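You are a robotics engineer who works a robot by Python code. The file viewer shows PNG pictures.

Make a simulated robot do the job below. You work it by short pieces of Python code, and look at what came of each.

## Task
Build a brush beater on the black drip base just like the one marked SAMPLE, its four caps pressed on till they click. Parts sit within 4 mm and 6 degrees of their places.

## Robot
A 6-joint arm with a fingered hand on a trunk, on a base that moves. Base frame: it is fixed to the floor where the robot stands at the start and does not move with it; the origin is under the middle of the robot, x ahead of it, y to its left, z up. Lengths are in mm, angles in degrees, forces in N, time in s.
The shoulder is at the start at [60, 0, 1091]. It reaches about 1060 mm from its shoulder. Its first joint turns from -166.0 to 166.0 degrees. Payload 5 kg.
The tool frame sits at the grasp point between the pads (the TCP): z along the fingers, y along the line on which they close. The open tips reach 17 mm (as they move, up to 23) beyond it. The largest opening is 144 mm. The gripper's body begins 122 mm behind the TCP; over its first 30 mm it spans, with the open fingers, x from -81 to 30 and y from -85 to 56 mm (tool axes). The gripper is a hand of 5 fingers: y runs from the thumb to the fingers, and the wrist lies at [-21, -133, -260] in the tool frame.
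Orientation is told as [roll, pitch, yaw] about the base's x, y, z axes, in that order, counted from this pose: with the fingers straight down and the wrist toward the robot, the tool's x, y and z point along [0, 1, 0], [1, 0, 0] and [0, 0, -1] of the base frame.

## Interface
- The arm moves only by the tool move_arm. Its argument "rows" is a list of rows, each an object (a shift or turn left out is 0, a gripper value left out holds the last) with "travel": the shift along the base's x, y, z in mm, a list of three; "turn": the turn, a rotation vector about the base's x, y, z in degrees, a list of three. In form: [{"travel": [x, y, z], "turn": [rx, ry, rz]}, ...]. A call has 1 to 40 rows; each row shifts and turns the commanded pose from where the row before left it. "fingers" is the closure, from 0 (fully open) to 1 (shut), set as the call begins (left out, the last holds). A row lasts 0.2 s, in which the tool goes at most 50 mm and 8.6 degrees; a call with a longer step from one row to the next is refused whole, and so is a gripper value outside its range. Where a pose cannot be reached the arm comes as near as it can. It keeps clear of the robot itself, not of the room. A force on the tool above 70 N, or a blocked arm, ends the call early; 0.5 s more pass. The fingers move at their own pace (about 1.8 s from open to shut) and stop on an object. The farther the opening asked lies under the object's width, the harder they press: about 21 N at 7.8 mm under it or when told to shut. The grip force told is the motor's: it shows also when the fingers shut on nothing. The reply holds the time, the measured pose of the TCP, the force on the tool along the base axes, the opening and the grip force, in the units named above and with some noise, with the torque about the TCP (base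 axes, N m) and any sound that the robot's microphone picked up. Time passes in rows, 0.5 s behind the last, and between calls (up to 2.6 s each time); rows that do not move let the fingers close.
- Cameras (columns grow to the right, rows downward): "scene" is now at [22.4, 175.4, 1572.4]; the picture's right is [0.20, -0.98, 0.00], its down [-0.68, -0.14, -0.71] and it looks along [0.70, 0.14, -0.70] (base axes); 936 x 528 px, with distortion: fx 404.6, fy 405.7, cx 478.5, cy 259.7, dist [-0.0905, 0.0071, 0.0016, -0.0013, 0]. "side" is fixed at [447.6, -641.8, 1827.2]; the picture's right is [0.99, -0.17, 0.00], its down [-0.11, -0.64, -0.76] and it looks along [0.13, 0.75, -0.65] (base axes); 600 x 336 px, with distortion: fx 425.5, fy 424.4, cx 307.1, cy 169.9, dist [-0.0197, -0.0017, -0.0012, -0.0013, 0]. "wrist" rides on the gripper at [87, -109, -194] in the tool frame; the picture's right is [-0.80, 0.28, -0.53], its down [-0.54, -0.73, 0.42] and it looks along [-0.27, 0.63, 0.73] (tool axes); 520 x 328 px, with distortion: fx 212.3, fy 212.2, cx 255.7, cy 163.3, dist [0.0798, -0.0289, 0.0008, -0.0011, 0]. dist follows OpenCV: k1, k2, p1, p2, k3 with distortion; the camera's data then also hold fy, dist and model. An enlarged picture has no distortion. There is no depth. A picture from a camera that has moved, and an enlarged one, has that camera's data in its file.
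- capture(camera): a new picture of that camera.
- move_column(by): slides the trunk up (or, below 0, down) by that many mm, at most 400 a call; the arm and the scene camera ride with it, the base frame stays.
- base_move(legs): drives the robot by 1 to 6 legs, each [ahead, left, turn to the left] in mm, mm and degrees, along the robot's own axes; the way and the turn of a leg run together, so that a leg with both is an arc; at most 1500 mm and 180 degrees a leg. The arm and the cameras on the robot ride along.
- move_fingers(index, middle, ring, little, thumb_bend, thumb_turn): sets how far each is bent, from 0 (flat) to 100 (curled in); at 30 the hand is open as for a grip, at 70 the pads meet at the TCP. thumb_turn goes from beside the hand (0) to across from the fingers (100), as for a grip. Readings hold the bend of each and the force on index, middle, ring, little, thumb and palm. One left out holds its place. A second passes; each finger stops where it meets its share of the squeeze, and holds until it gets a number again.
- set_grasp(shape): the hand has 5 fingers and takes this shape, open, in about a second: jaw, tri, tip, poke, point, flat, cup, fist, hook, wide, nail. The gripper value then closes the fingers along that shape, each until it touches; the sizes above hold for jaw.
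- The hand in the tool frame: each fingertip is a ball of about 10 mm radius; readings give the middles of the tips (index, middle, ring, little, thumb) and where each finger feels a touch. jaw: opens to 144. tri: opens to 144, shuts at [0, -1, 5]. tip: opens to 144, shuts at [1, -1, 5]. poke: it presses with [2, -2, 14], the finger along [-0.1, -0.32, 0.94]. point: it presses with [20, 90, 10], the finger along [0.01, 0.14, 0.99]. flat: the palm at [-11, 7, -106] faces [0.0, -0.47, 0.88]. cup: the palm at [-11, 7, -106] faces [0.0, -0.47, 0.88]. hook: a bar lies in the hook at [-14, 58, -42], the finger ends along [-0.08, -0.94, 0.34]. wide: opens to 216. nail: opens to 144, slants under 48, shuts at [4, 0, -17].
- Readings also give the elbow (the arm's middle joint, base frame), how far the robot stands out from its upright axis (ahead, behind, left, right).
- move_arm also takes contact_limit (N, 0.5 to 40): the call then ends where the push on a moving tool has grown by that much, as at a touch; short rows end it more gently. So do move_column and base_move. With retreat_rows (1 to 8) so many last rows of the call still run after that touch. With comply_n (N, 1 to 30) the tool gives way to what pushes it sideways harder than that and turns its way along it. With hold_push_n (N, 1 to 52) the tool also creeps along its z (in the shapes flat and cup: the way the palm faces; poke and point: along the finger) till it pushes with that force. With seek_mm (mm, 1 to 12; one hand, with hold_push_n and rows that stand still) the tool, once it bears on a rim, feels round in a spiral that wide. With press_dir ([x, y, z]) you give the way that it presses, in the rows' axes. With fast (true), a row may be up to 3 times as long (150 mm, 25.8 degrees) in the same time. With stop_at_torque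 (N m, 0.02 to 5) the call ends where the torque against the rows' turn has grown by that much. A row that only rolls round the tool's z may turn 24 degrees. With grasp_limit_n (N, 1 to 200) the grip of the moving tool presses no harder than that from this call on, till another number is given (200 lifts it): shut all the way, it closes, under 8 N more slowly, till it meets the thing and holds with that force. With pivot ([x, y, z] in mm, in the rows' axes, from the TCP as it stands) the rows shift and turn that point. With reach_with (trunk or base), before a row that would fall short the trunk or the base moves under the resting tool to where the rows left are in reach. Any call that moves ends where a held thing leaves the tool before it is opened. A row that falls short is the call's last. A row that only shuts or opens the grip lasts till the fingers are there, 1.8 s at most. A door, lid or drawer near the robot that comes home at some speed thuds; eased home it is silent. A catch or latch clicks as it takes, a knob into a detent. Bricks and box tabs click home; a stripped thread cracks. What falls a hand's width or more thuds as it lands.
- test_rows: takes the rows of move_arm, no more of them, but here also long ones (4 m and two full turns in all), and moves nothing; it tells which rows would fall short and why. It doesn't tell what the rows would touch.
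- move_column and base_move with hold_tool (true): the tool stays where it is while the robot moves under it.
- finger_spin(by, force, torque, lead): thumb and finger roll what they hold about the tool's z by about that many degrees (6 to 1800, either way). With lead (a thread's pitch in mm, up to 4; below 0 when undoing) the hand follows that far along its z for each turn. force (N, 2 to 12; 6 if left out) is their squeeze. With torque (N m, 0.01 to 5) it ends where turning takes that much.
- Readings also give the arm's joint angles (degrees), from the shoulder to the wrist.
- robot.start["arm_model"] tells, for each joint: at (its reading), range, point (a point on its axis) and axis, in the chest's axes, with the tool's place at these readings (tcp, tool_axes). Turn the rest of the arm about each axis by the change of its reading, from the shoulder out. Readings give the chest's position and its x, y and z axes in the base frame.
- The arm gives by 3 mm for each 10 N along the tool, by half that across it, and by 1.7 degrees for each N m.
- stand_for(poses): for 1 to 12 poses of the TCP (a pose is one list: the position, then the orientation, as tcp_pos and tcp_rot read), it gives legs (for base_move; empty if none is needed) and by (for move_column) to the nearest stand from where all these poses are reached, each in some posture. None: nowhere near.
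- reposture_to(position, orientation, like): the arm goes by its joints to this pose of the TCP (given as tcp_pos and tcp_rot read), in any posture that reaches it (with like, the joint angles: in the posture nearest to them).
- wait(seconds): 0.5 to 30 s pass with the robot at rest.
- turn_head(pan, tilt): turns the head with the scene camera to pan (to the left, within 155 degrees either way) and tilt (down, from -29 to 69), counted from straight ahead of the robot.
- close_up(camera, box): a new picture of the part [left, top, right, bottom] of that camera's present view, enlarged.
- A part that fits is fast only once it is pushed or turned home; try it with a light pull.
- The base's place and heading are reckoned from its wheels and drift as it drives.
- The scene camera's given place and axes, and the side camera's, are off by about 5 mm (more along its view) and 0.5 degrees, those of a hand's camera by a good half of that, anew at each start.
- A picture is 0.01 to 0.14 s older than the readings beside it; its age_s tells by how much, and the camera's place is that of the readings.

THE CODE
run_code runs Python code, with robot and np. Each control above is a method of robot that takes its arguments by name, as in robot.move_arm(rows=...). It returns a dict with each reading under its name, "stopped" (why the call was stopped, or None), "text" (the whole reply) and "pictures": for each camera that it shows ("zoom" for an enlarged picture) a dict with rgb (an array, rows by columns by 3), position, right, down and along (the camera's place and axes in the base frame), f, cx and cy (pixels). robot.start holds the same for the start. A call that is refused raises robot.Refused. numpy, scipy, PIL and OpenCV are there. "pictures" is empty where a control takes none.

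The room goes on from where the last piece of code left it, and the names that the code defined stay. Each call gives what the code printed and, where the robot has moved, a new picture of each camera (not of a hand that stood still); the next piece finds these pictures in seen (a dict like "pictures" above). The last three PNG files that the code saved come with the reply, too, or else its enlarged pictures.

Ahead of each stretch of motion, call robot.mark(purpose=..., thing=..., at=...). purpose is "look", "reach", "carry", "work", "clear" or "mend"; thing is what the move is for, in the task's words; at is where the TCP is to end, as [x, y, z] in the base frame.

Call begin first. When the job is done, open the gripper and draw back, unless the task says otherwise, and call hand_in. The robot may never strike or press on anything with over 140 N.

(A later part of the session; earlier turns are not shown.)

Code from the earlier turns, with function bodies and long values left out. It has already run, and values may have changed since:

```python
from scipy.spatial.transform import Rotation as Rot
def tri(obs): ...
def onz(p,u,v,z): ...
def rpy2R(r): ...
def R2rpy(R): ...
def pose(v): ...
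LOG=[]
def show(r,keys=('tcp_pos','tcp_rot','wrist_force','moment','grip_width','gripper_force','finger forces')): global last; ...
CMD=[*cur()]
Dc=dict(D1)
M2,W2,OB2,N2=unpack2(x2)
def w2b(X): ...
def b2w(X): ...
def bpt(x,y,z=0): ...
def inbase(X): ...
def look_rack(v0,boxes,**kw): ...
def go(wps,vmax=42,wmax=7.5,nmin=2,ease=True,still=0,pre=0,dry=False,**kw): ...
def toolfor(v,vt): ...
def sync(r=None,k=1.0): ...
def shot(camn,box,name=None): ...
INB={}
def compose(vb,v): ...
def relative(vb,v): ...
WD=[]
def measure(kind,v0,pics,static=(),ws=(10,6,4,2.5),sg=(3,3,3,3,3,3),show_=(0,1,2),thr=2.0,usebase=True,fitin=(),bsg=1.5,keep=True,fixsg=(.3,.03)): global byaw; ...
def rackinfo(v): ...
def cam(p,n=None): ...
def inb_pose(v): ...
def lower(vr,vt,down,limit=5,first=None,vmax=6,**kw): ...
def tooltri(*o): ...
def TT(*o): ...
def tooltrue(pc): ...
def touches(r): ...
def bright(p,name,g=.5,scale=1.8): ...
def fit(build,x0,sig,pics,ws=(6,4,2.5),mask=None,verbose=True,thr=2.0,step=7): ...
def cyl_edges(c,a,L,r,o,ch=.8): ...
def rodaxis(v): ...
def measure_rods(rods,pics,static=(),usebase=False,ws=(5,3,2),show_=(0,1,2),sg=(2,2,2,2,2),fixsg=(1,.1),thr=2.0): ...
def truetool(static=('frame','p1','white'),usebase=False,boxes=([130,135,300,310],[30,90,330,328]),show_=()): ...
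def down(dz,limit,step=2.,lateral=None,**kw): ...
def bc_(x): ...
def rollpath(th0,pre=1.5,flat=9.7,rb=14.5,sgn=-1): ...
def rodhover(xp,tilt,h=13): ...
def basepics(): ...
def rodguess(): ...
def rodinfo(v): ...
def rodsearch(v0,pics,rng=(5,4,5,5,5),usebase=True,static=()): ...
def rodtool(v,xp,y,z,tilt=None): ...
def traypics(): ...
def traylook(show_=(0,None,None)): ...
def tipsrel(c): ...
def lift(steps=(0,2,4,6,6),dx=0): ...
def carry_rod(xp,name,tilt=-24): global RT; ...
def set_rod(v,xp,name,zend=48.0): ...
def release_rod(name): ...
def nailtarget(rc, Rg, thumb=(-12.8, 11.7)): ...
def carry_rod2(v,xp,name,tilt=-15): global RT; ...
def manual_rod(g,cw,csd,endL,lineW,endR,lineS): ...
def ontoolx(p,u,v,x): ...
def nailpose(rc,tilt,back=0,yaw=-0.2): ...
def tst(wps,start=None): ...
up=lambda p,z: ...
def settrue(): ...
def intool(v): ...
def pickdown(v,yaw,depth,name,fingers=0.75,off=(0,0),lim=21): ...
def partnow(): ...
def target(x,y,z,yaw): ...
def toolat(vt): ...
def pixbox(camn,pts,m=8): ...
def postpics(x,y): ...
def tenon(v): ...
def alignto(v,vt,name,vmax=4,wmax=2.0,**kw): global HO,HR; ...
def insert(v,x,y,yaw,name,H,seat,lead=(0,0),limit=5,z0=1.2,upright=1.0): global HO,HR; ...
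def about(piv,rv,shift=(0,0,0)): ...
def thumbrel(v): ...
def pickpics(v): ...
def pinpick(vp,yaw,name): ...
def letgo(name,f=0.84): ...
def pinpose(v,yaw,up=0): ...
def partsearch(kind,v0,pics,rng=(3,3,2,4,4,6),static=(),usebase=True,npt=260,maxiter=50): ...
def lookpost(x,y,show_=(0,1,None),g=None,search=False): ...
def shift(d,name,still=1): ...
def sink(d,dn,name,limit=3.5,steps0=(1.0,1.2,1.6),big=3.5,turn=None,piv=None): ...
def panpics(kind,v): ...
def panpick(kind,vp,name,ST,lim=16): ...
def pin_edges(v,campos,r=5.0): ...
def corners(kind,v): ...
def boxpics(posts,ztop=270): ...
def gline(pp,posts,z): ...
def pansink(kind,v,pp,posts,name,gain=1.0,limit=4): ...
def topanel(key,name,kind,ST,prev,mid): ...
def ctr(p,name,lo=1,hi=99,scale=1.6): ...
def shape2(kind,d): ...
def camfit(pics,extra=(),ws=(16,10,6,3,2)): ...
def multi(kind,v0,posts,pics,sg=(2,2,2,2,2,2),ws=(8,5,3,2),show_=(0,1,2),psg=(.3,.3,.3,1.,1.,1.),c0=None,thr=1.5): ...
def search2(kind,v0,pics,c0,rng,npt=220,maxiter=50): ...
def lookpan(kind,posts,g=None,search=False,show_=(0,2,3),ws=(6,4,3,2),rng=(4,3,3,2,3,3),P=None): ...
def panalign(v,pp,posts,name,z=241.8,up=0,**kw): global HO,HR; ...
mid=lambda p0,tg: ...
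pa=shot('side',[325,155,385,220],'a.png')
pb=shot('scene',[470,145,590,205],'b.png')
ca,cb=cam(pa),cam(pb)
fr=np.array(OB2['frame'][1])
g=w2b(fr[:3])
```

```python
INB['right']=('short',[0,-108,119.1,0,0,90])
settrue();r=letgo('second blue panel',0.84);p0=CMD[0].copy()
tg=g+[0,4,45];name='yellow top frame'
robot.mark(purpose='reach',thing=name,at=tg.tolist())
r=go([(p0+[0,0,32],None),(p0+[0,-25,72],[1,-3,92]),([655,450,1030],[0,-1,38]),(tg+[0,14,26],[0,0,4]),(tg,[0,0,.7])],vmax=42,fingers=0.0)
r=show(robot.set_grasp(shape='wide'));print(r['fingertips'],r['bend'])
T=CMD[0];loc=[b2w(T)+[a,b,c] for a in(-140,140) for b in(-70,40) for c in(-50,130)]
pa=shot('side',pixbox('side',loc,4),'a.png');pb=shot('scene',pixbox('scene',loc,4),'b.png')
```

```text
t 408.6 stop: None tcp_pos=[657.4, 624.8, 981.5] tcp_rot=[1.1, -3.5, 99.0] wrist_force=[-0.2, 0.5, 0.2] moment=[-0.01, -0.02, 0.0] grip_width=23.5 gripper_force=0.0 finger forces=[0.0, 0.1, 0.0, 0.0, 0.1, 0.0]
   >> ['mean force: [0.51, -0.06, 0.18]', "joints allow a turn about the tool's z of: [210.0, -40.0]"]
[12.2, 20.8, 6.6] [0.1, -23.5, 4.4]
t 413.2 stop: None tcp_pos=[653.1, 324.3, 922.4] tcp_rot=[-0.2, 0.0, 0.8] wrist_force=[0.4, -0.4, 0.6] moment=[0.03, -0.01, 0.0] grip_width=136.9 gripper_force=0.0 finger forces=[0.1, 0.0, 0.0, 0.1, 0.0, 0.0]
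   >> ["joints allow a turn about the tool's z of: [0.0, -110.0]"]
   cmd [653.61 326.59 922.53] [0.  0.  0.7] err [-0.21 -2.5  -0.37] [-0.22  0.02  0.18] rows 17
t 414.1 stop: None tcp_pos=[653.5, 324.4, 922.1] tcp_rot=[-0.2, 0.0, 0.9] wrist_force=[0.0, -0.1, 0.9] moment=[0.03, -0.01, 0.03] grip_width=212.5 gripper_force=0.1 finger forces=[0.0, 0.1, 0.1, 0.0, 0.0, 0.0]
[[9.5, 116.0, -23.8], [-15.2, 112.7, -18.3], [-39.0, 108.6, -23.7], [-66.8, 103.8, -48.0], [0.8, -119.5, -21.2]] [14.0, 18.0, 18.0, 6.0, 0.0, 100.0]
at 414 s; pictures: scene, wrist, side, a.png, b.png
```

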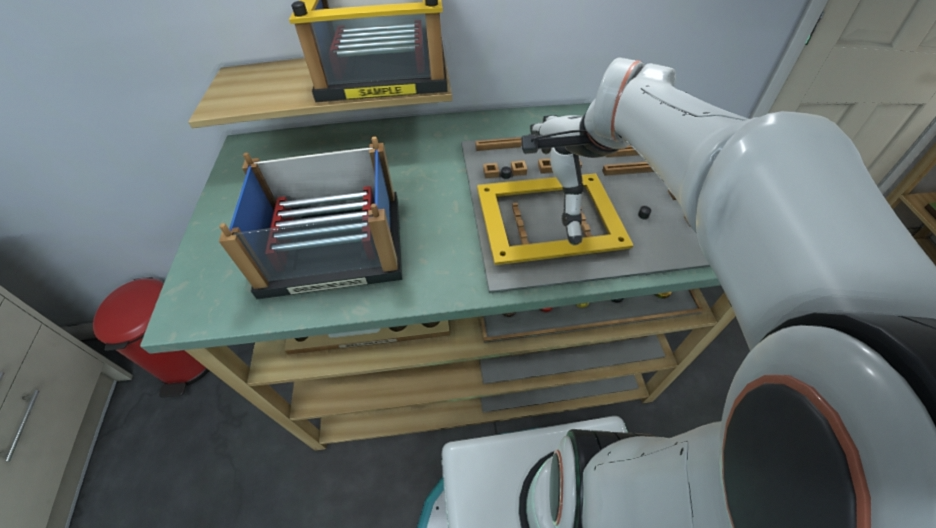

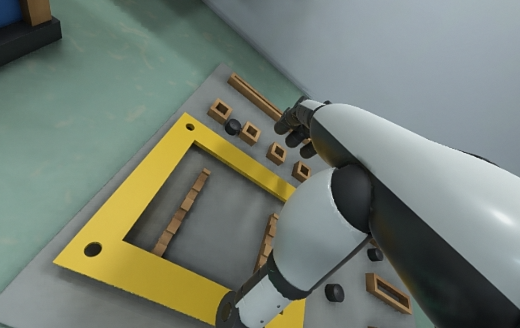

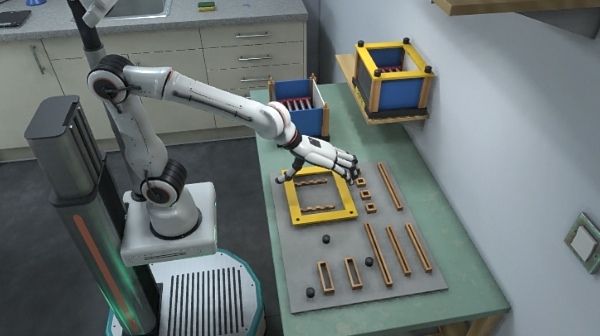

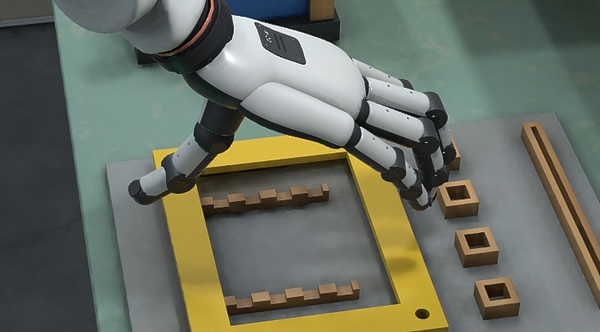

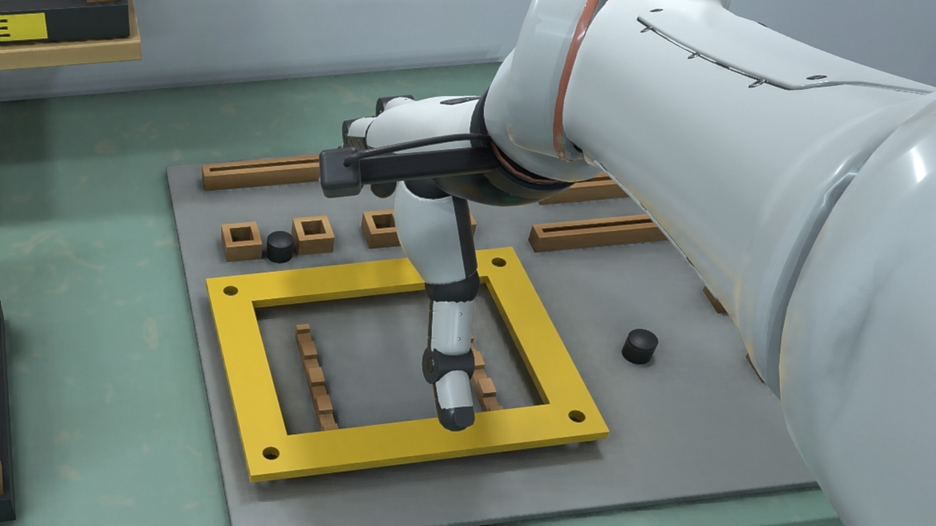

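```python
for i,r in enumerate(LOG):
    if r.get('shape') in('tri','jaw') and r.get('gripper_force',0)>3:
        f=r['fingertips'];print(i,r['time_s'],r['shape'],r['grip_width'],r['gripper_force'],r['finger forces'][:2],r['finger forces'][4],f[0],f[1],f[4])
gr=w2b(np.array([fr[0]-84.3,fr[1]-1,879]))
for tl in(0,4,8,11):
    tst([(gr+[0,0,40],[0,tl,.7]),(gr,[0,tl,.7]),(gr+[0,0,60],[0,tl,.7]),(gr+[10,0,170],[0,tl,.7]),(w2b(bpt(-84,0,170)),[0,tl,1.4]),(w2b(bpt(-84,0,127)),[0,tl,1.4])])
```

```text
6 14.5 tri 7.7 20.4 [11.6, 8.7] 19.4 [11.3, 12.4, 6.3] [-13.1, 13.6, 5.3] [0.2, -17.2, 4.3]
7 20.4 tri 7.6 21.0 [11.6, 9.3] 20.9 [12.3, 11.5, 6.2] [-12.2, 12.8, 4.5] [0.2, -17.2, 4.3]
8 21.1 tri 7.3 21.4 [11.8, 8.2] 19.9 [11.8, 11.4, 6.2] [-12.2, 12.8, 4.5] [0.2, -17.2, 4.3]
9 24.0 tri 7.3 20.3 [11.8, 8.4] 20.6 [11.8, 11.4, 6.2] [-12.2, 12.8, 4.5] [0.2, -17.2, 4.3]
12 33.5 tri 9.7 21.2 [5.9, 8.8] 13.7 [13.1, 15.5, 5.2] [-11.5, 15.3, 5.5] [0.4, -13.5, 3.6]
13 39.6 tri 8.5 20.9 [9.8, 10.4] 20.1 [11.5, 15.1, 5.3] [-12.2, 14.6, 5.9] [0.4, -13.5, 3.6]
14 42.6 tri 8.6 21.2 [10.2, 10.7] 20.7 [11.5, 15.1, 5.3] [-12.2, 14.6, 5.9] [0.4, -13.5, 3.6]
108 221.9 tri 19.1 17.8 [7.4, 6.3] 13.1 [12.3, 18.0, 5.3] [-12.6, 19.6, 4.6] [0.2, -18.1, 2.5]
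109 227.3 tri 11.8 20.7 [17.8, 2.9] 18.9 [12.6, 17.6, 6.1] [-12.3, 11.8, 3.9] [0.0, -16.6, 2.6]
110 228.8 tri 10.7 21.2 [13.1, 3.5] 85.1 [12.6, 17.6, 6.1] [-13.3, 7.4, 2.6] [1.5, -12.7, 3.4]
111 230.1 tri 6.4 21.5 [15.9, 3.6] 95.8 [13.2, 17.4, 7.1] [-13.3, 7.4, 2.6] [1.5, -12.7, 3.4]
112 232.0 tri 6.7 20.8 [17.4, 2.7] 99.1 [13.2, 17.4, 7.1] [-12.4, 8.5, 1.5] [1.5, -12.7, 3.4]
113 233.9 tri 7.5 21.2 [19.4, 2.2] 107.8 [13.2, 17.4, 7.1] [-13.2, 8.2, 3.2] [1.2, -11.6, 3.2]
148 313.0 tri 1.3 15.8 [6.9, 6.7] 13.3 [12.4, 9.5, 5.6] [-13.2, 8.5, 5.0] [0.2, -11.8, 3.1]
149 314.4 tri 0.9 15.9 [6.9, 6.4] 13.2 [12.4, 9.5, 5.6] [-13.2, 8.5, 5.0] [0.2, -11.8, 3.1]
150 319.5 tri 0.9 15.8 [6.6, 6.7] 13.3 [12.4, 9.5, 5.6] [-13.2, 8.5, 5.0] [-0.8, -11.8, 3.5]
151 321.1 tri 0.9 16.0 [6.6, 6.7] 13.3 [12.4, 9.5, 5.6] [-13.2, 8.5, 5.0] [-0.8, -11.8, 3.5]
152 327.5 tri 1.9 16.2 [6.9, 7.4] 14.2 [11.6, 8.2, 5.2] [-13.2, 8.5, 5.0] [-0.8, -11.8, 3.5]
156 337.7 tri 3.6 15.4 [3.8, 6.8] 10.6 [11.9, 7.4, 5.0] [-12.9, 8.5, 5.1] [-0.2, -12.7, 3.0]
157 339.3 tri 3.3 16.1 [6.1, 7.0] 12.8 [11.9, 7.4, 5.0] [-12.0, 6.9, 4.5] [-0.2, -12.7, 3.0]
158 344.5 tri 1.6 15.3 [4.9, 7.9] 12.8 [11.6, 9.6, 5.2] [-11.7, 7.1, 5.1] [-0.2, -12.7, 3.0]
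159 346.5 tri 1.5 16.1 [4.9, 7.8] 12.6 [11.6, 9.6, 5.2] [-11.7, 7.1, 5.1] [-0.2, -12.7, 3.0]
160 353.0 tri 1.5 15.5 [4.6, 8.1] 12.6 [11.6, 9.6, 5.2] [-11.7, 7.1, 5.1] [-0.3, -11.8, 4.0]
164 364.0 tri 1.7 16.0 [6.7, 6.4] 12.8 [12.3, 7.4, 4.9] [-13.1, 7.6, 5.1] [0.1, -13.1, 3.4]
165 365.5 tri 1.0 15.8 [6.6, 6.2] 13.0 [12.2, 7.2, 6.1] [-12.8, 6.8, 4.8] [0.1, -13.1, 3.4]
166 371.6 tri 0.9 16.0 [7.1, 7.0] 14.1 [11.8, 7.6, 5.4] [-11.1, 7.9, 5.0] [0.3, -12.0, 4.3]
167 373.5 tri 0.9 20.9 [9.2, 9.6] 18.8 [11.8, 7.6, 5.4] [-11.3, 7.0, 5.5] [-0.4, -12.5, 2.9]
168 380.0 tri 0.3 20.6 [9.6, 9.2] 19.0 [11.8, 7.6, 5.4] [-13.5, 8.3, 4.9] [-0.2, -12.0, 4.6]
172 391.0 tri 2.4 19.0 [0.8, 1.2] 2.0 [12.2, 8.0, 5.2] [-13.6, 8.4, 4.3] [0.2, -14.4, 4.3]
173 392.4 tri 0.1 20.8 [8.8, 11.2] 20.0 [12.2, 8.0, 5.2] [-12.5, 6.6, 5.6] [0.8, -12.1, 4.1]
174 397.5 tri 0.1 21.3 [8.3, 11.5] 19.9 [12.5, 9.1, 4.8] [-14.3, 4.5, 5.1] [0.0, -12.8, 3.7]
175 399.5 tri 0.1 21.2 [8.3, 11.5] 19.7 [12.5, 9.1, 4.8] [-14.3, 4.5, 5.1] [0.0, -12.8, 3.7]
176 400.4 tri 0.1 21.4 [7.5, 13.1] 20.6 [12.5, 9.1, 4.8] [-13.1, 5.8, 4.9] [0.0, -12.8, 3.7]
177 406.9 tri 0.1 21.0 [7.8, 13.1] 20.5 [12.5, 9.1, 4.8] [-12.7, 5.3, 5.1] [0.0, -12.8, 3.7]
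would fall short: row 5, 6 (row 5: the arm would meet the robot's body; short by 387.0 mm and 1.0 degrees; another posture of the arm reaches the last pose; with reach_with the robot looks for a place from which the rows are in reach)
every row is in reach
every row is in reach
every row is in reach
at 414 s; pictures: scene, wrist, side
```

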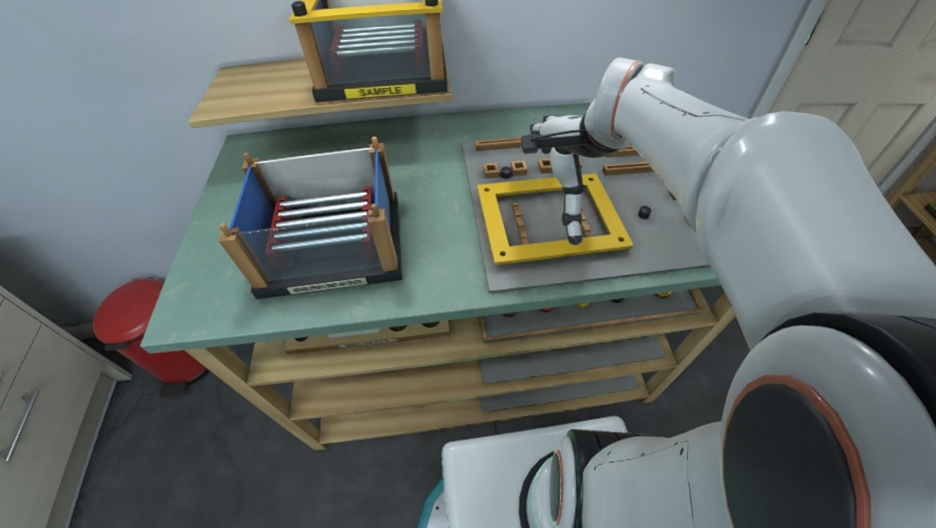

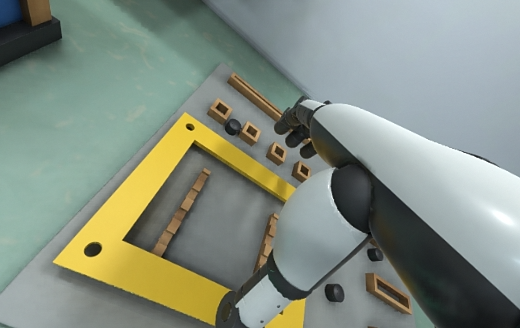

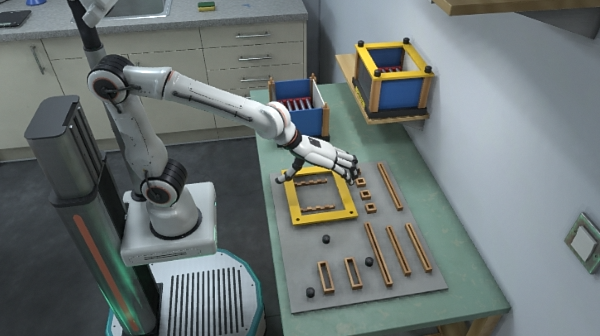

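```python
gr=w2b(np.array([fr[0]-84.3,fr[1]-1.06,879.0]))+[1.5,0,0];hv=gr+[0,0,24]
robot.mark(purpose='reach',thing=name,at=hv.tolist())
r=show(robot.set_grasp(shape='tri'))
r=go([(hv+[14,0,10],[0,5.5,.7]),(hv,[0,6.5,.7])],vmax=22,wmax=3,fingers=0.68,still=1);print(r['fingertips'])
def framepics(v):
    t,R=pose(v);loc=[t+R@[a,b,c] for a in(-104,104) for b in(-129,129) for c in(-12,5)]
    return [shot('wrist',[10,20,340,328]),shot('side',pixbox('side',loc,4)),shot('scene',pixbox('scene',loc,5))]
P=framepics(fr)
vf=measure('frame',fr,P,static=(),usebase=False,sg=(.3,.3,.3,.1,.1,.1),show_=(0,1,2),fixsg=(1,.1),ws=(10,6,3,2))
t,R=tooltrue(WD[-1][1]);print(t,b2w(CMD[0]),R2rpy(R))
```

```text
t 415.0 stop: None tcp_pos=[653.2, 324.4, 922.3] tcp_rot=[-0.2, 0.1, 0.8] wrist_force=[-0.4, 0.6, 0.0] moment=[-0.04, 0.01, 0.02] grip_width=136.7 gripper_force=0.0 finger forces=[0.1, 0.0, 0.0, 0.0, 0.0, 0.0]
t 417.0 stop: None tcp_pos=[569.7, 320.8, 902.3] tcp_rot=[-0.2, 6.4, 0.4] wrist_force=[1.1, 0.5, -0.4] moment=[0.0, -0.01, -0.01] grip_width=47.0 gripper_force=0.1 finger forces=[0.0, 0.0, 0.0, 0.0, 0.0, 0.0]
   >> ["joints allow a turn about the tool's z of: [230.0, -100.0]"]
   cmd [570.81 321.52 903.09] [0.  6.5 0.7] err [-0.75 -0.77 -0.78] [-0.24 -0.17 -0.27] rows 7
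[[12.1, 34.0, 6.6], [-13.5, 32.9, 5.6], [-34.9, -10.4, -79.5], [-51.5, -11.0, -88.5], [-0.4, -35.0, 4.5]]
n [111, 268, 382] med [0.04, 0.07, 0.05]
pose [648.55 323.05 877.49   0.03   0.68   0.7 ] sd [0.29 0.29 0.29 0.05 0.06 0.05] base moved [0. 0. 0.]
{'scene': array([-0.39, -0.04, -0.25, -0.01,  0.  , -0.01]), 'side': array([ 0.08,  0.18, -0.29, -0.  ,  0.01,  0.02]), 'wrist': array([-0.22,  0.14,  0.04,  0.02,  0.01, -0.03])}
[564.99 322.87 902.22] [565.49 321.78 902.77] [-0.27  6.27  0.37]
at 417 s; pictures: scene, wrist, side, a.png, b.png, c.png
```

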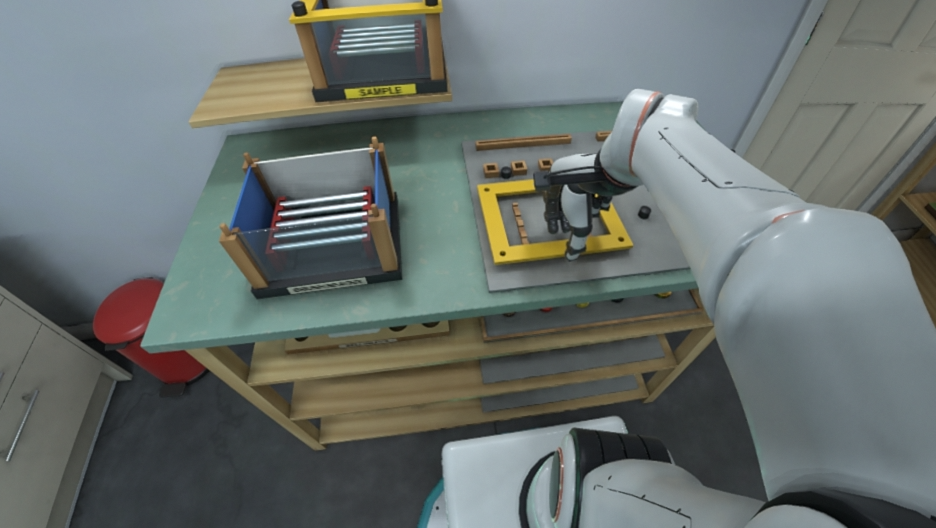

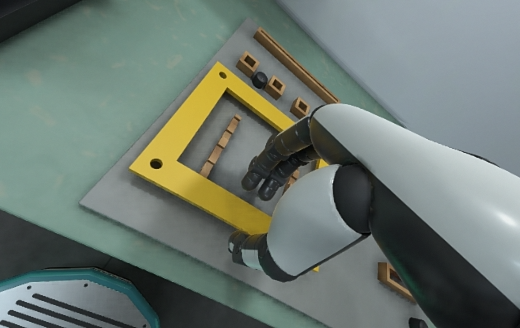

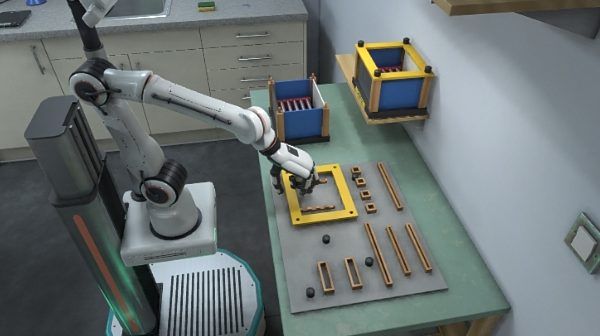

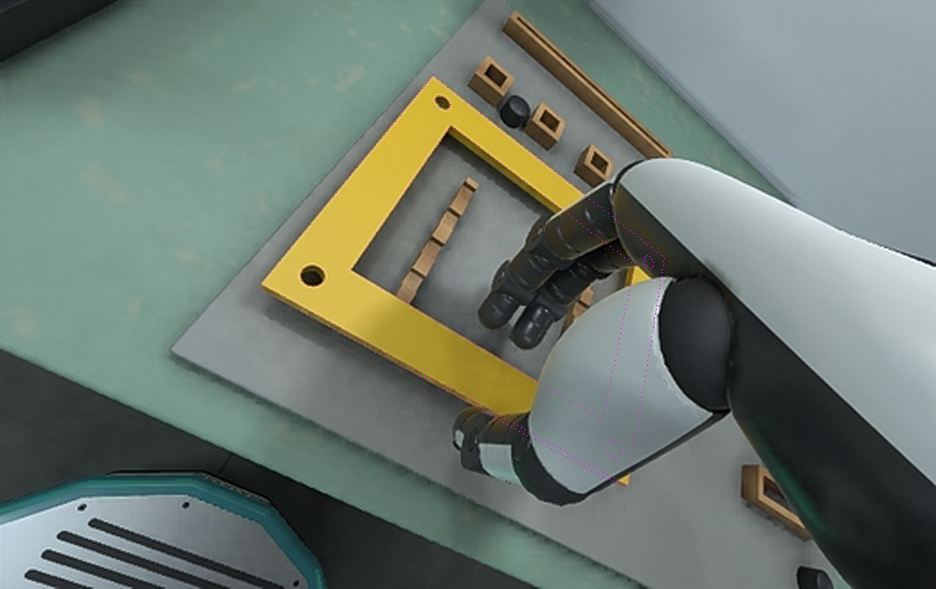

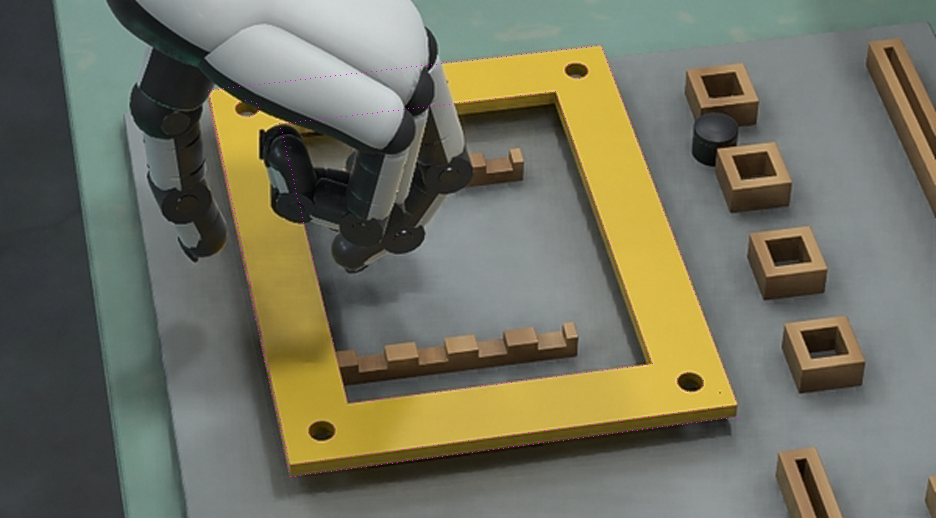

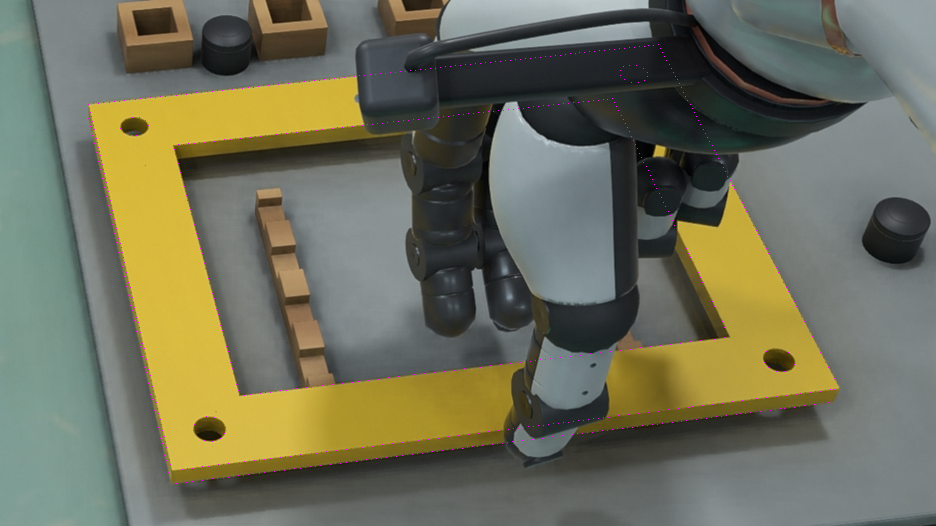

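```python
settrue();tg=gr.copy();tg[2]=879.2;Rg=rpy2R([0,6.5,.7])
robot.mark(purpose='reach',thing=name,at=tg.tolist())
r=go([(tg+[0,0,12],Rg),(tg,Rg)],vmax=6,wmax=3,fingers=0.71,contact_limit=3.5);print(r['fingertips'])
if r['stopped'] is None or CMD[0][2]<882:
    r=show(robot.move_arm(rows=[dict(travel=[0,0,0])],fingers=1,grasp_limit_n=200));print(r['fingertips'])
P=framepics(vf)
vf1=measure('frame',vf,P,static=(),usebase=False,sg=(2,2,2,2,2,2),show_=(0,1,None),fixsg=(.3,.03),ws=(10,6,3,2))
t,R=tooltrue(WD[-1][1]);print(t,b2w(CMD[0]),R2rpy(R))
```

```text
t 418.7 stop: None tcp_pos=[571.6, 319.7, 881.4] tcp_rot=[0.3, 6.7, 1.0] wrist_force=[1.1, 0.0, -0.3] moment=[-0.01, 0.02, 0.02] grip_width=41.2 gripper_force=0.1 finger forces=[0.1, 0.0, 0.0, 0.0, 0.0, 0.0]
   >> ["joints allow a turn about the tool's z of: [0.0, -110.0]"]
   cmd [570.81 321.52 879.2 ] [0.  6.5 0.7] err [ 0.5  -1.61  2.09] [0.3  0.23 0.23] rows 6
[[12.5, 30.6, 5.9], [-12.5, 31.6, 6.2], [-34.9, -10.4, -79.5], [-51.5, -11.0, -88.5], [0.7, -31.4, 4.4]]
t 419.8 stop: None tcp_pos=[571.6, 319.9, 881.5] tcp_rot=[0.3, 6.6, 1.0] wrist_force=[-0.4, 1.0, 1.1] moment=[-0.04, -0.11, 0.03] grip_width=28.7 gripper_force=21.0 finger forces=[6.1, 7.9, 0.0, 0.1, 14.4, 0.1]
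   >> ['mean force: [0.04, -0.11, 0.21]', 'touch: [[12.1, 15.5, 6.1], [-11.8, 15.3, 6.2], -, -, [0.5, -16.2, 2.9]]', "joints allow a turn about the tool's z of: [0.0, -110.0]"]
[[12.1, 23.1, 5.1], [-11.9, 22.5, 5.0], [-34.8, -9.3, -81.9], [-50.7, -11.4, -90.8], [0.7, -24.2, 3.5]]
n [114, 253, 349] med [0.05, 0.07, 0.05]
pose [648.92 323.01 877.92   0.04   1.09   0.57] sd [0.46 0.41 0.56 0.05 0.06 0.03] base moved [-0.  0.  0.]
{'scene': array([-0.02, -0.05,  0.01, -0.  , -0.  , -0.01]), 'side': array([ 0.02,  0.06, -0.01,  0.01,  0.  ,  0.  ]), 'wrist': array([-0.12, -0.34, -0.59,  0.03, -0.02, -0.  ])}
[565.85 322.12 880.64] [565.87 321.53 879.74] [0.32 6.65 0.94]
at 420 s; pictures: scene, wrist, side, a.png, b.png
```

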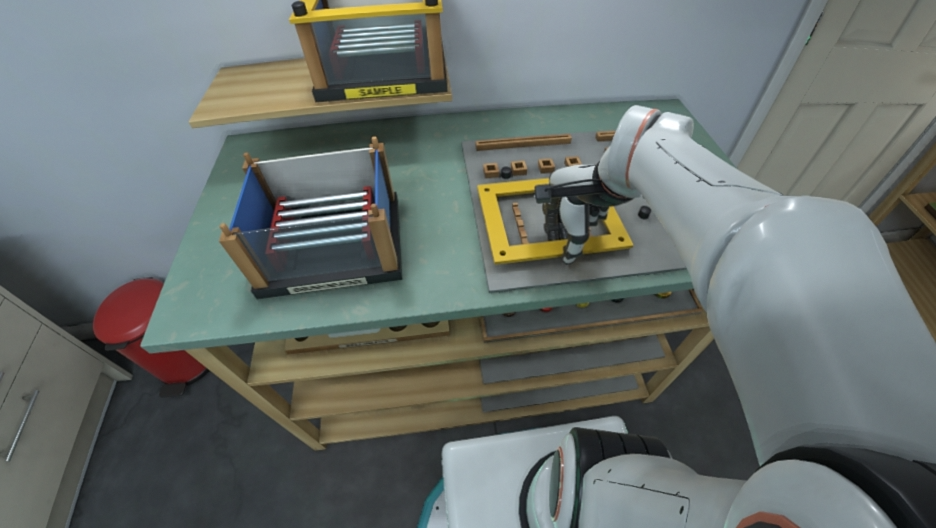

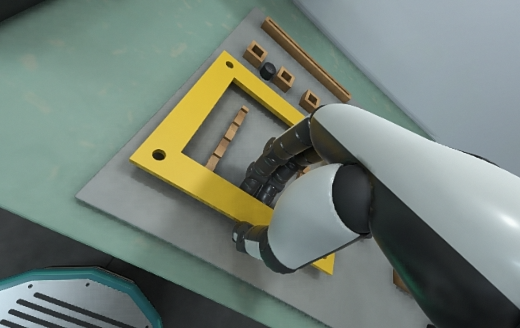

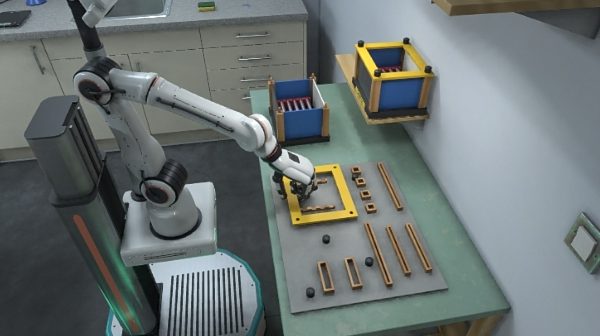

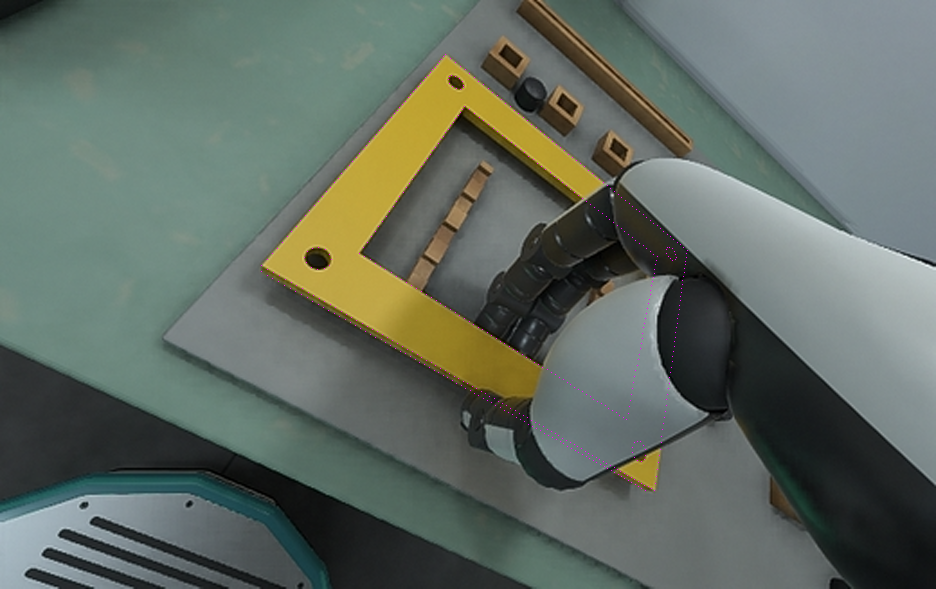

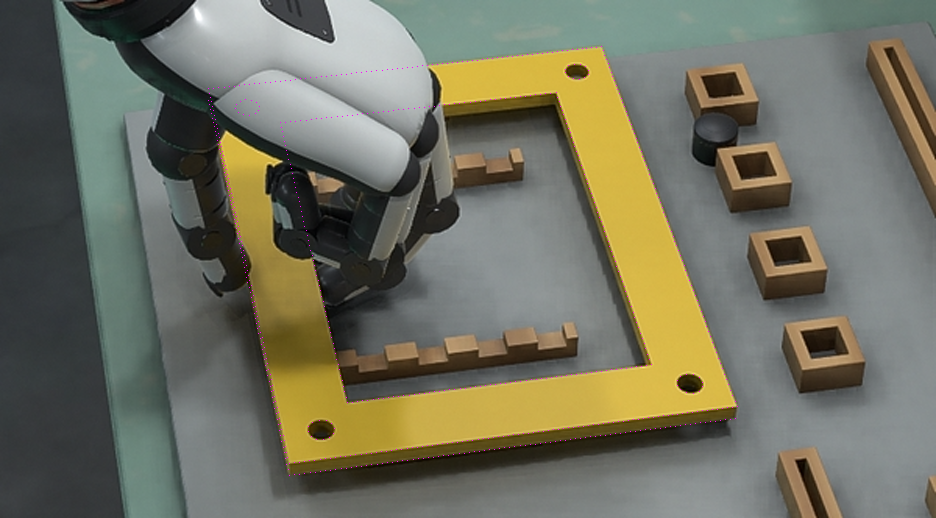

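```python
HO,HR=intool(vf1);print(HO,Rot.from_matrix(HR).as_euler('xyz',degrees=True));settrue()
tg=CMD[0]+[2,0,22]
robot.mark(purpose='carry',thing=name,at=tg.tolist())
r=go([(tg,[0,4.0,.9])],vmax=7,wmax=2,still=2);print(r['fingertips'])
g=partnow();P=framepics(g)
g=partsearch('frame',g,P,rng=(3,3,10,2,6,3),static=(),usebase=False) if False else g
gs=[g+[0,0,-84*np.radians(a),0,a,0] for a in(0,3,6)]
vf2=measure('frame',gs[1],P,static=(),usebase=False,sg=(3,3,6,3,4,3),show_=(0,1,2),fixsg=(.3,.03),ws=(30,18,10,6,3,2))
o,Ro=intool(vf2);print(o,Rot.from_matrix(Ro).as_euler('xyz',degrees=True))
```

```text
[-0.44 82.82 -6.93] [179.77   5.57  90.35]
t 421.4 stop: None tcp_pos=[572.4, 320.1, 901.9] tcp_rot=[-0.3, 4.3, 1.0] wrist_force=[-0.2, -0.7, -2.6] moment=[-0.04, 0.14, 0.0] grip_width=27.1 gripper_force=20.7 finger forces=[9.4, 9.7, 0.1, 0.1, 19.0, 0.1]
   >> ['mean force: [-0.33, 0.01, -1.96]', 'touch: [[11.5, 16.2, 5.7], [-13.6, 16.1, 6.3], -, -, [0.1, -14.5, 3.5]]', "joints allow a turn about the tool's z of: [0.0, -100.0]"]
   cmd [572.94 321.64 902.73] [0.  4.  0.9] err [-0.8  -1.25 -0.93] [-0.25  0.26  0.06] rows 7
[[11.5, 24.5, 5.9], [-12.3, 24.3, 6.1], [-36.2, -7.2, -92.8], [-53.1, -7.4, -99.1], [0.3, -22.9, 2.4]]
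n [108, 251, 324] med [0.06, 0.08, 0.12]
pose [652.05 322.64 894.04   0.67   4.45   0.58] sd [0.49 0.41 0.59 0.05 0.06 0.04] base moved [-0.  0.  0.]
{'scene': array([-0.07, -0.05,  0.01, -0.  , -0.  , -0.01]), 'side': array([ 0.03,  0.06, -0.01,  0.01, -0.  ,  0.  ]), 'wrist': array([ 0.89, -0.53,  0.17, -0.04,  0.01,  0.05])}
[-0.79 84.67  1.54] [-179.06   -0.21   90.35]
at 421 s; pictures: scene, wrist, side, a.png, b.png, c.png
```

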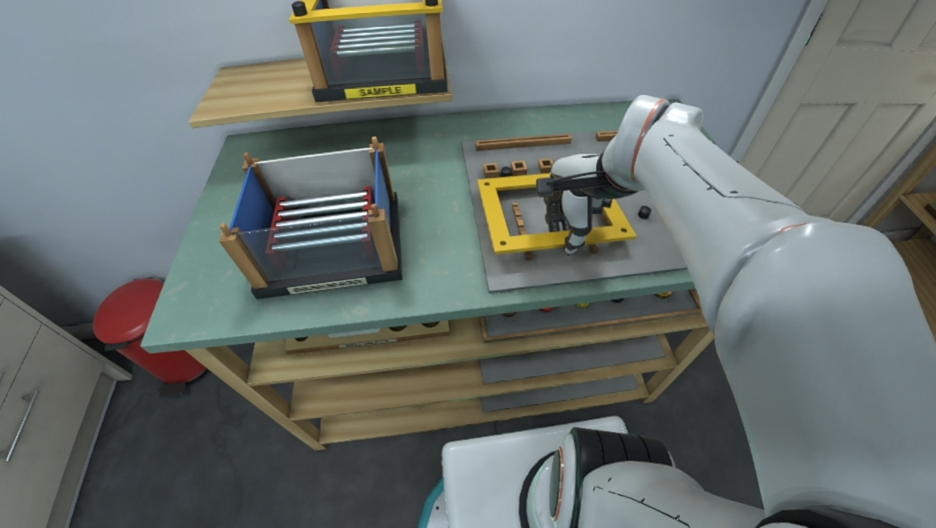

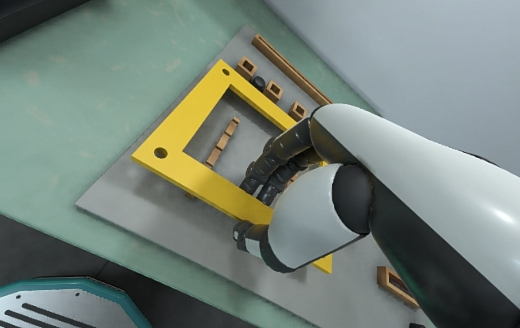

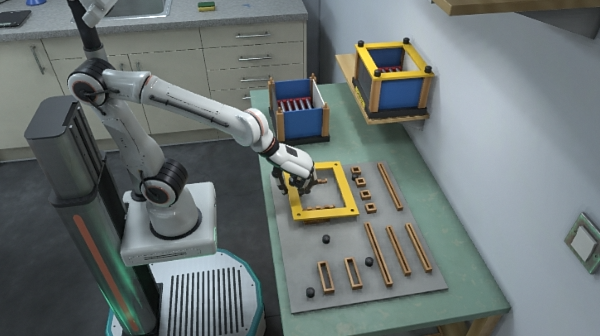

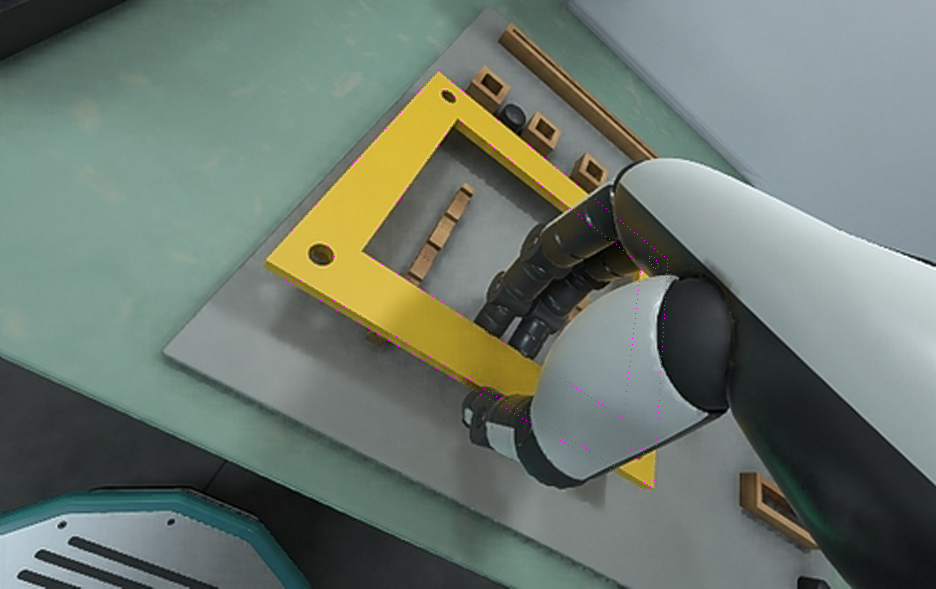

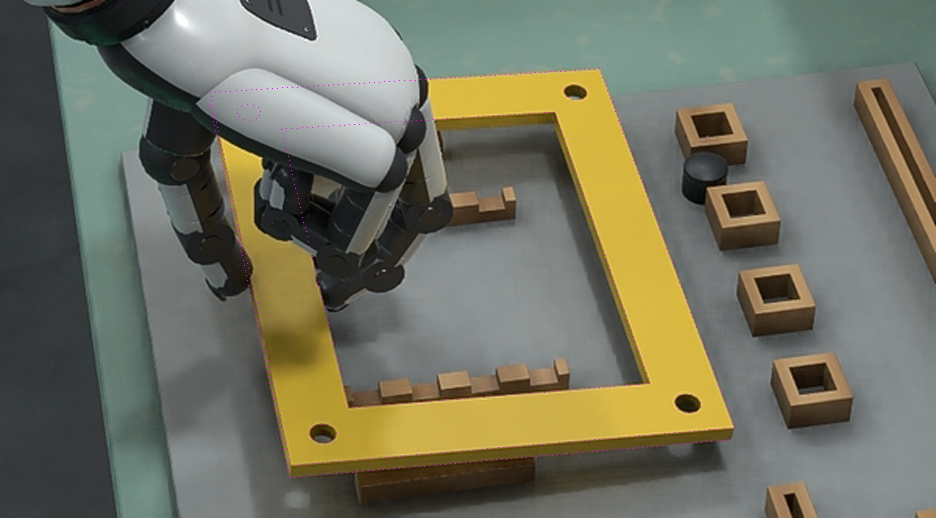

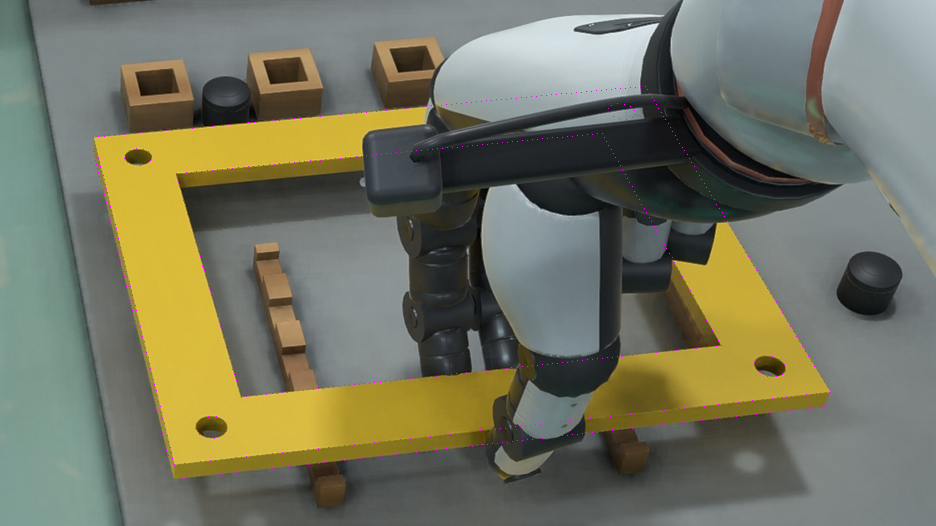

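```python
r=show(robot.wait(seconds=1.5));print(r['fingertips'])
P=framepics(vf2)
vf3=measure('frame',vf2,P,static=(),usebase=False,sg=(3,3,6,3,4,3),show_=(None,1,None),fixsg=(.3,.03),ws=(18,10,6,3,2))
o,Ro=intool(vf3);print(o,Rot.from_matrix(Ro).as_euler('xyz',degrees=True))
```

```text
t 422.9 stop: None tcp_pos=[572.4, 320.1, 901.9] tcp_rot=[-0.3, 4.3, 1.0] wrist_force=[-1.0, 0.4, -2.0] moment=[0.01, 0.18, 0.0] grip_width=27.1 gripper_force=21.1 finger forces=[9.5, 9.5, 0.0, 0.0, 19.0, 0.1]
   >> ['mean force: [-0.04, 0.15, -2.09]', 'touch: [[11.7, 15.5, 6.7], [-13.2, 15.6, 6.2], -, -, [0.6, -15.9, 3.0]]']
[[11.5, 24.5, 5.9], [-12.3, 24.3, 6.1], [-36.2, -7.2, -92.8], [-53.1, -7.4, -99.1], [0.3, -22.9, 2.4]]
n [108, 264, 356] med [0.06, 0.07, 0.14]
pose [652.08 322.66 893.84   0.68   4.47   0.59] sd [0.48 0.41 0.57 0.05 0.05 0.03] base moved [ 0. -0.  0.]
{'scene': array([-0.06, -0.04,  0.02, -0.  , -0.  , -0.01]), 'side': array([ 0.04,  0.05, -0.02,  0.  , -0.  ,  0.  ]), 'wrist': array([ 0.84, -0.59,  0.07, -0.04,  0.  ,  0.06])}
[-0.8  84.69  1.58] [-179.07   -0.21   90.35]
at 423 s; pictures: scene, wrist, side, b.png
```

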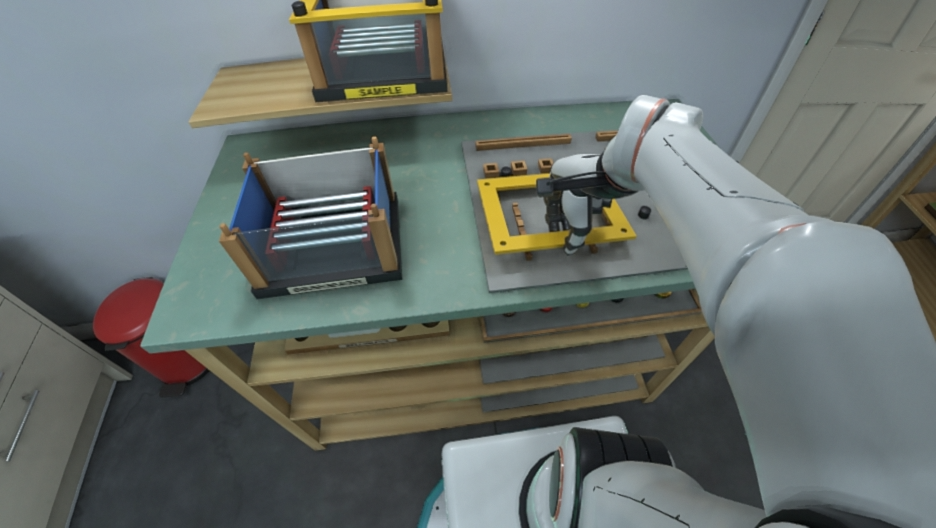

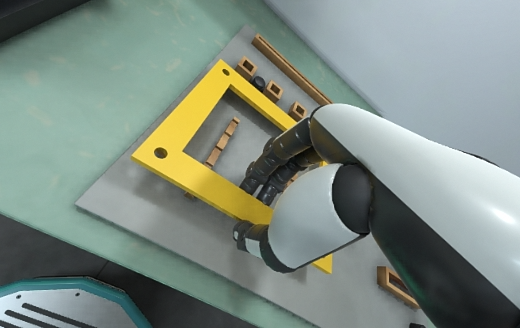

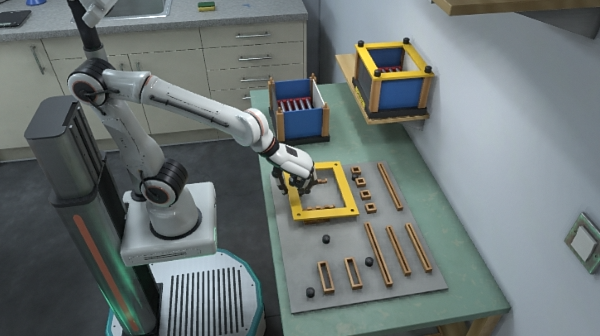

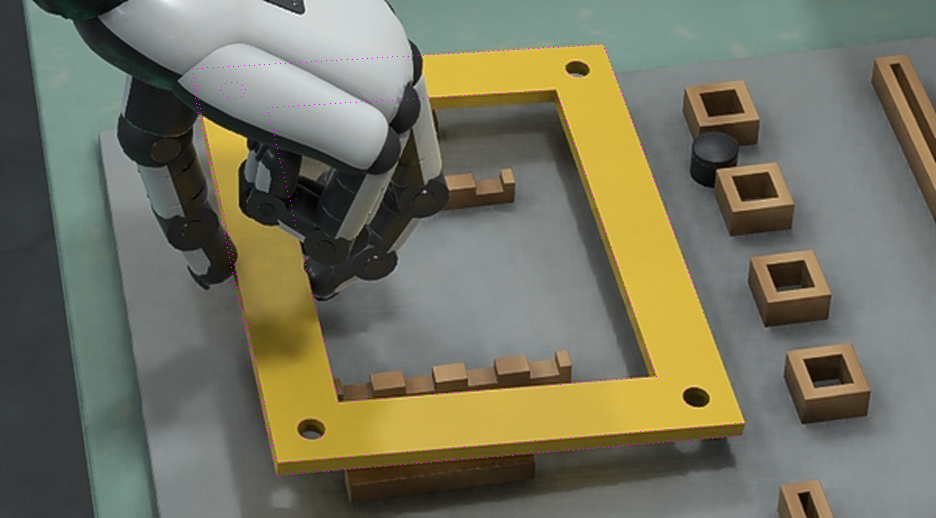

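```python
HO,HR=intool(vf3);settrue();OB2.pop('frame',None)
tg,Rg=toolat(target(0,0,163,0));print(tg,R2rpy(Rg));p0=CMD[0].copy()
wps=[(p0+[10,2,40],[-.5,2,1]),([603,365,1020],[-.8,0,1.3]),([606,470,1062],Rg),([585,640,1062],Rg),(tg+[1,-14,9],Rg),(tg,Rg)]
robot.mark(purpose='carry',thing=name,at=tg.tolist())
r=go(wps,vmax=28,still=2);print(r['fingertips'],r['joint angles'])
ALL=['FL','FR','BL','BR']
def framepics2():
    P=[]
    for camn in('wrist','side','scene'):
        for k in ALL:
            x,y=INB[k][1][:2];loc=[bpt(x+a,y+b,z) for a in(-24,24) for b in(-24,24) for z in(90,170)]
            bx_=pixbox(camn,loc,6)
            if bx_[2]-bx_[0]>8 and bx_[3]-bx_[1]>8 and not(camn=='wrist' and k[1]=='R'): P.append(shot(camn,bx_))
    allp=[bpt(a,b,z) for a in(-104,104) for b in(-129,129) for z in(-24,170)]
    return P+[shot('wrist',[20,20,400,328]),shot('side',pixbox('side',allp,5)),shot('scene',pixbox('scene',allp,5))]
def holes(v,pp):
    t,R=pose(v)
    for k in ALL:
        u=np.array(pp[k]);tip=u[:3]+Rot.from_euler('xyz',u[3:],degrees=True).apply([0,0,20]);s=np.sign(u[:2])
        h=inbase(t+R@[s[0]*83,s[1]*108,-7.7]);print(k,'hole',h,'pin',tip,'pin-hole',(tip-h))
def lookframe(g=None,search=False,show_=(0,10,12),ws=(10,6,4,3,2),rng=(4,3,5,2,3,3)):
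    P=framepics2();g=partnow() if g is None else g;print([p['cam'] for p in P])
    c0=camfit(P,[(*pose(g),shape2('frame',Dc)[1])])
    if search: g=search2('frame',g,P,c0,rng)
    v,pp=multi('frame',g,ALL,P,show_=show_,ws=ws,c0=c0);holes(v,pp);o,Ro=intool(v);print('in tool',o,Rot.from_matrix(Ro).as_euler('xyz',degrees=True))
    return v,pp,P
v,pp,P=lookframe(search=True,show_=(10,11,12))
```

```text
[ 570.52  730.27 1039.51] [-0.93 -0.21  1.77]
t 428.5 stop: None tcp_pos=[571.2, 728.5, 1038.2] tcp_rot=[-0.9, -0.4, 1.8] wrist_force=[-0.4, -0.6, -1.7] moment=[0.05, 0.13, -0.01] grip_width=25.2 gripper_force=20.8 finger forces=[9.0, 9.3, 0.0, 0.0, 18.5, 0.0]
   >> ['mean force: [0.05, 0.1, -2.09]', 'touch: [[12.0, 16.1, 6.4], [-11.5, 15.6, 6.4], -, -, [0.0, -15.4, 4.3]]', "joints allow a turn about the tool's z of: [80.0, -150.0]"]
   cmd [ 570.52  730.27 1039.51] [-0.93 -0.21  1.77] err [ 0.79 -1.8  -0.68] [-0.01 -0.23 -0.01] rows 23
[[11.9, 23.2, 5.6], [-12.3, 23.0, 5.3], [-34.4, -6.7, -93.2], [-52.8, -6.9, -101.5], [-0.4, -23.9, 4.1]] [-52.2, -6.5, 0.0, 101.7, -53.3, 74.7, 38.7]
['wrist', 'wrist', 'side', 'side', 'side', 'side', 'scene', 'scene', 'scene', 'scene', 'wrist', 'side', 'scene']
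search [  1.61   0.14 163.02  -1.23  -0.87  -0.05] -1129.5 1130
n [366, 215, 100, 467, 255, 400, 472, 0, 0, 0, 242, 440, 292] med [0.36, 0.26, 0.23, 0.3, 0.27, 0.26, 0.25, None, None, None, 0.36, 0.33, 0.16]
part [  1.67  -0.01 163.11  -1.15  -0.75   0.17] sd [0.06 0.06 0.06 0.02 0.03 0.02]
FL [-83.12 107.92 119.88   0.16  -0.09  -0.08]
FR [ -83.2  -108.28  120.17   -0.05   -0.15   90.11]
BL [ 82.8  107.93 120.23  -0.     0.22 -90.46]
BR [  82.69 -108.85  120.23   -0.41    0.1   179.48]
{'scene': array([ 0.53,  0.54, -0.12, -0.03,  0.05, -0.  ]), 'side': array([ 0.06, -0.03, -1.5 ,  0.05, -0.02,  0.  ]), 'wrist': array([ 1.63,  0.74, -0.09, -0.05,  0.  , -0.06])}
FL hole [-81.52 107.57 152.16] pin [-83.16 107.86 139.88] pin-hole [ -1.64   0.29 -12.28]
FR hole [ -80.93 -108.39  156.51] pin [ -83.22 -108.33  140.16] pin-hole [ -2.29   0.05 -16.34]
BL hole [ 84.47 108.06 154.33] pin [ 82.8  107.85 140.23] pin-hole [ -1.67  -0.21 -14.1 ]
BR hole [  85.06 -107.89  158.67] pin [  82.65 -108.99  140.23] pin-hole [ -2.4   -1.1  -18.44]
in tool [-0.68 83.97  1.75] [179.9    0.28  90.07]
at 428 s; pictures: scene, wrist, side, a.png, b.png, c.png
```

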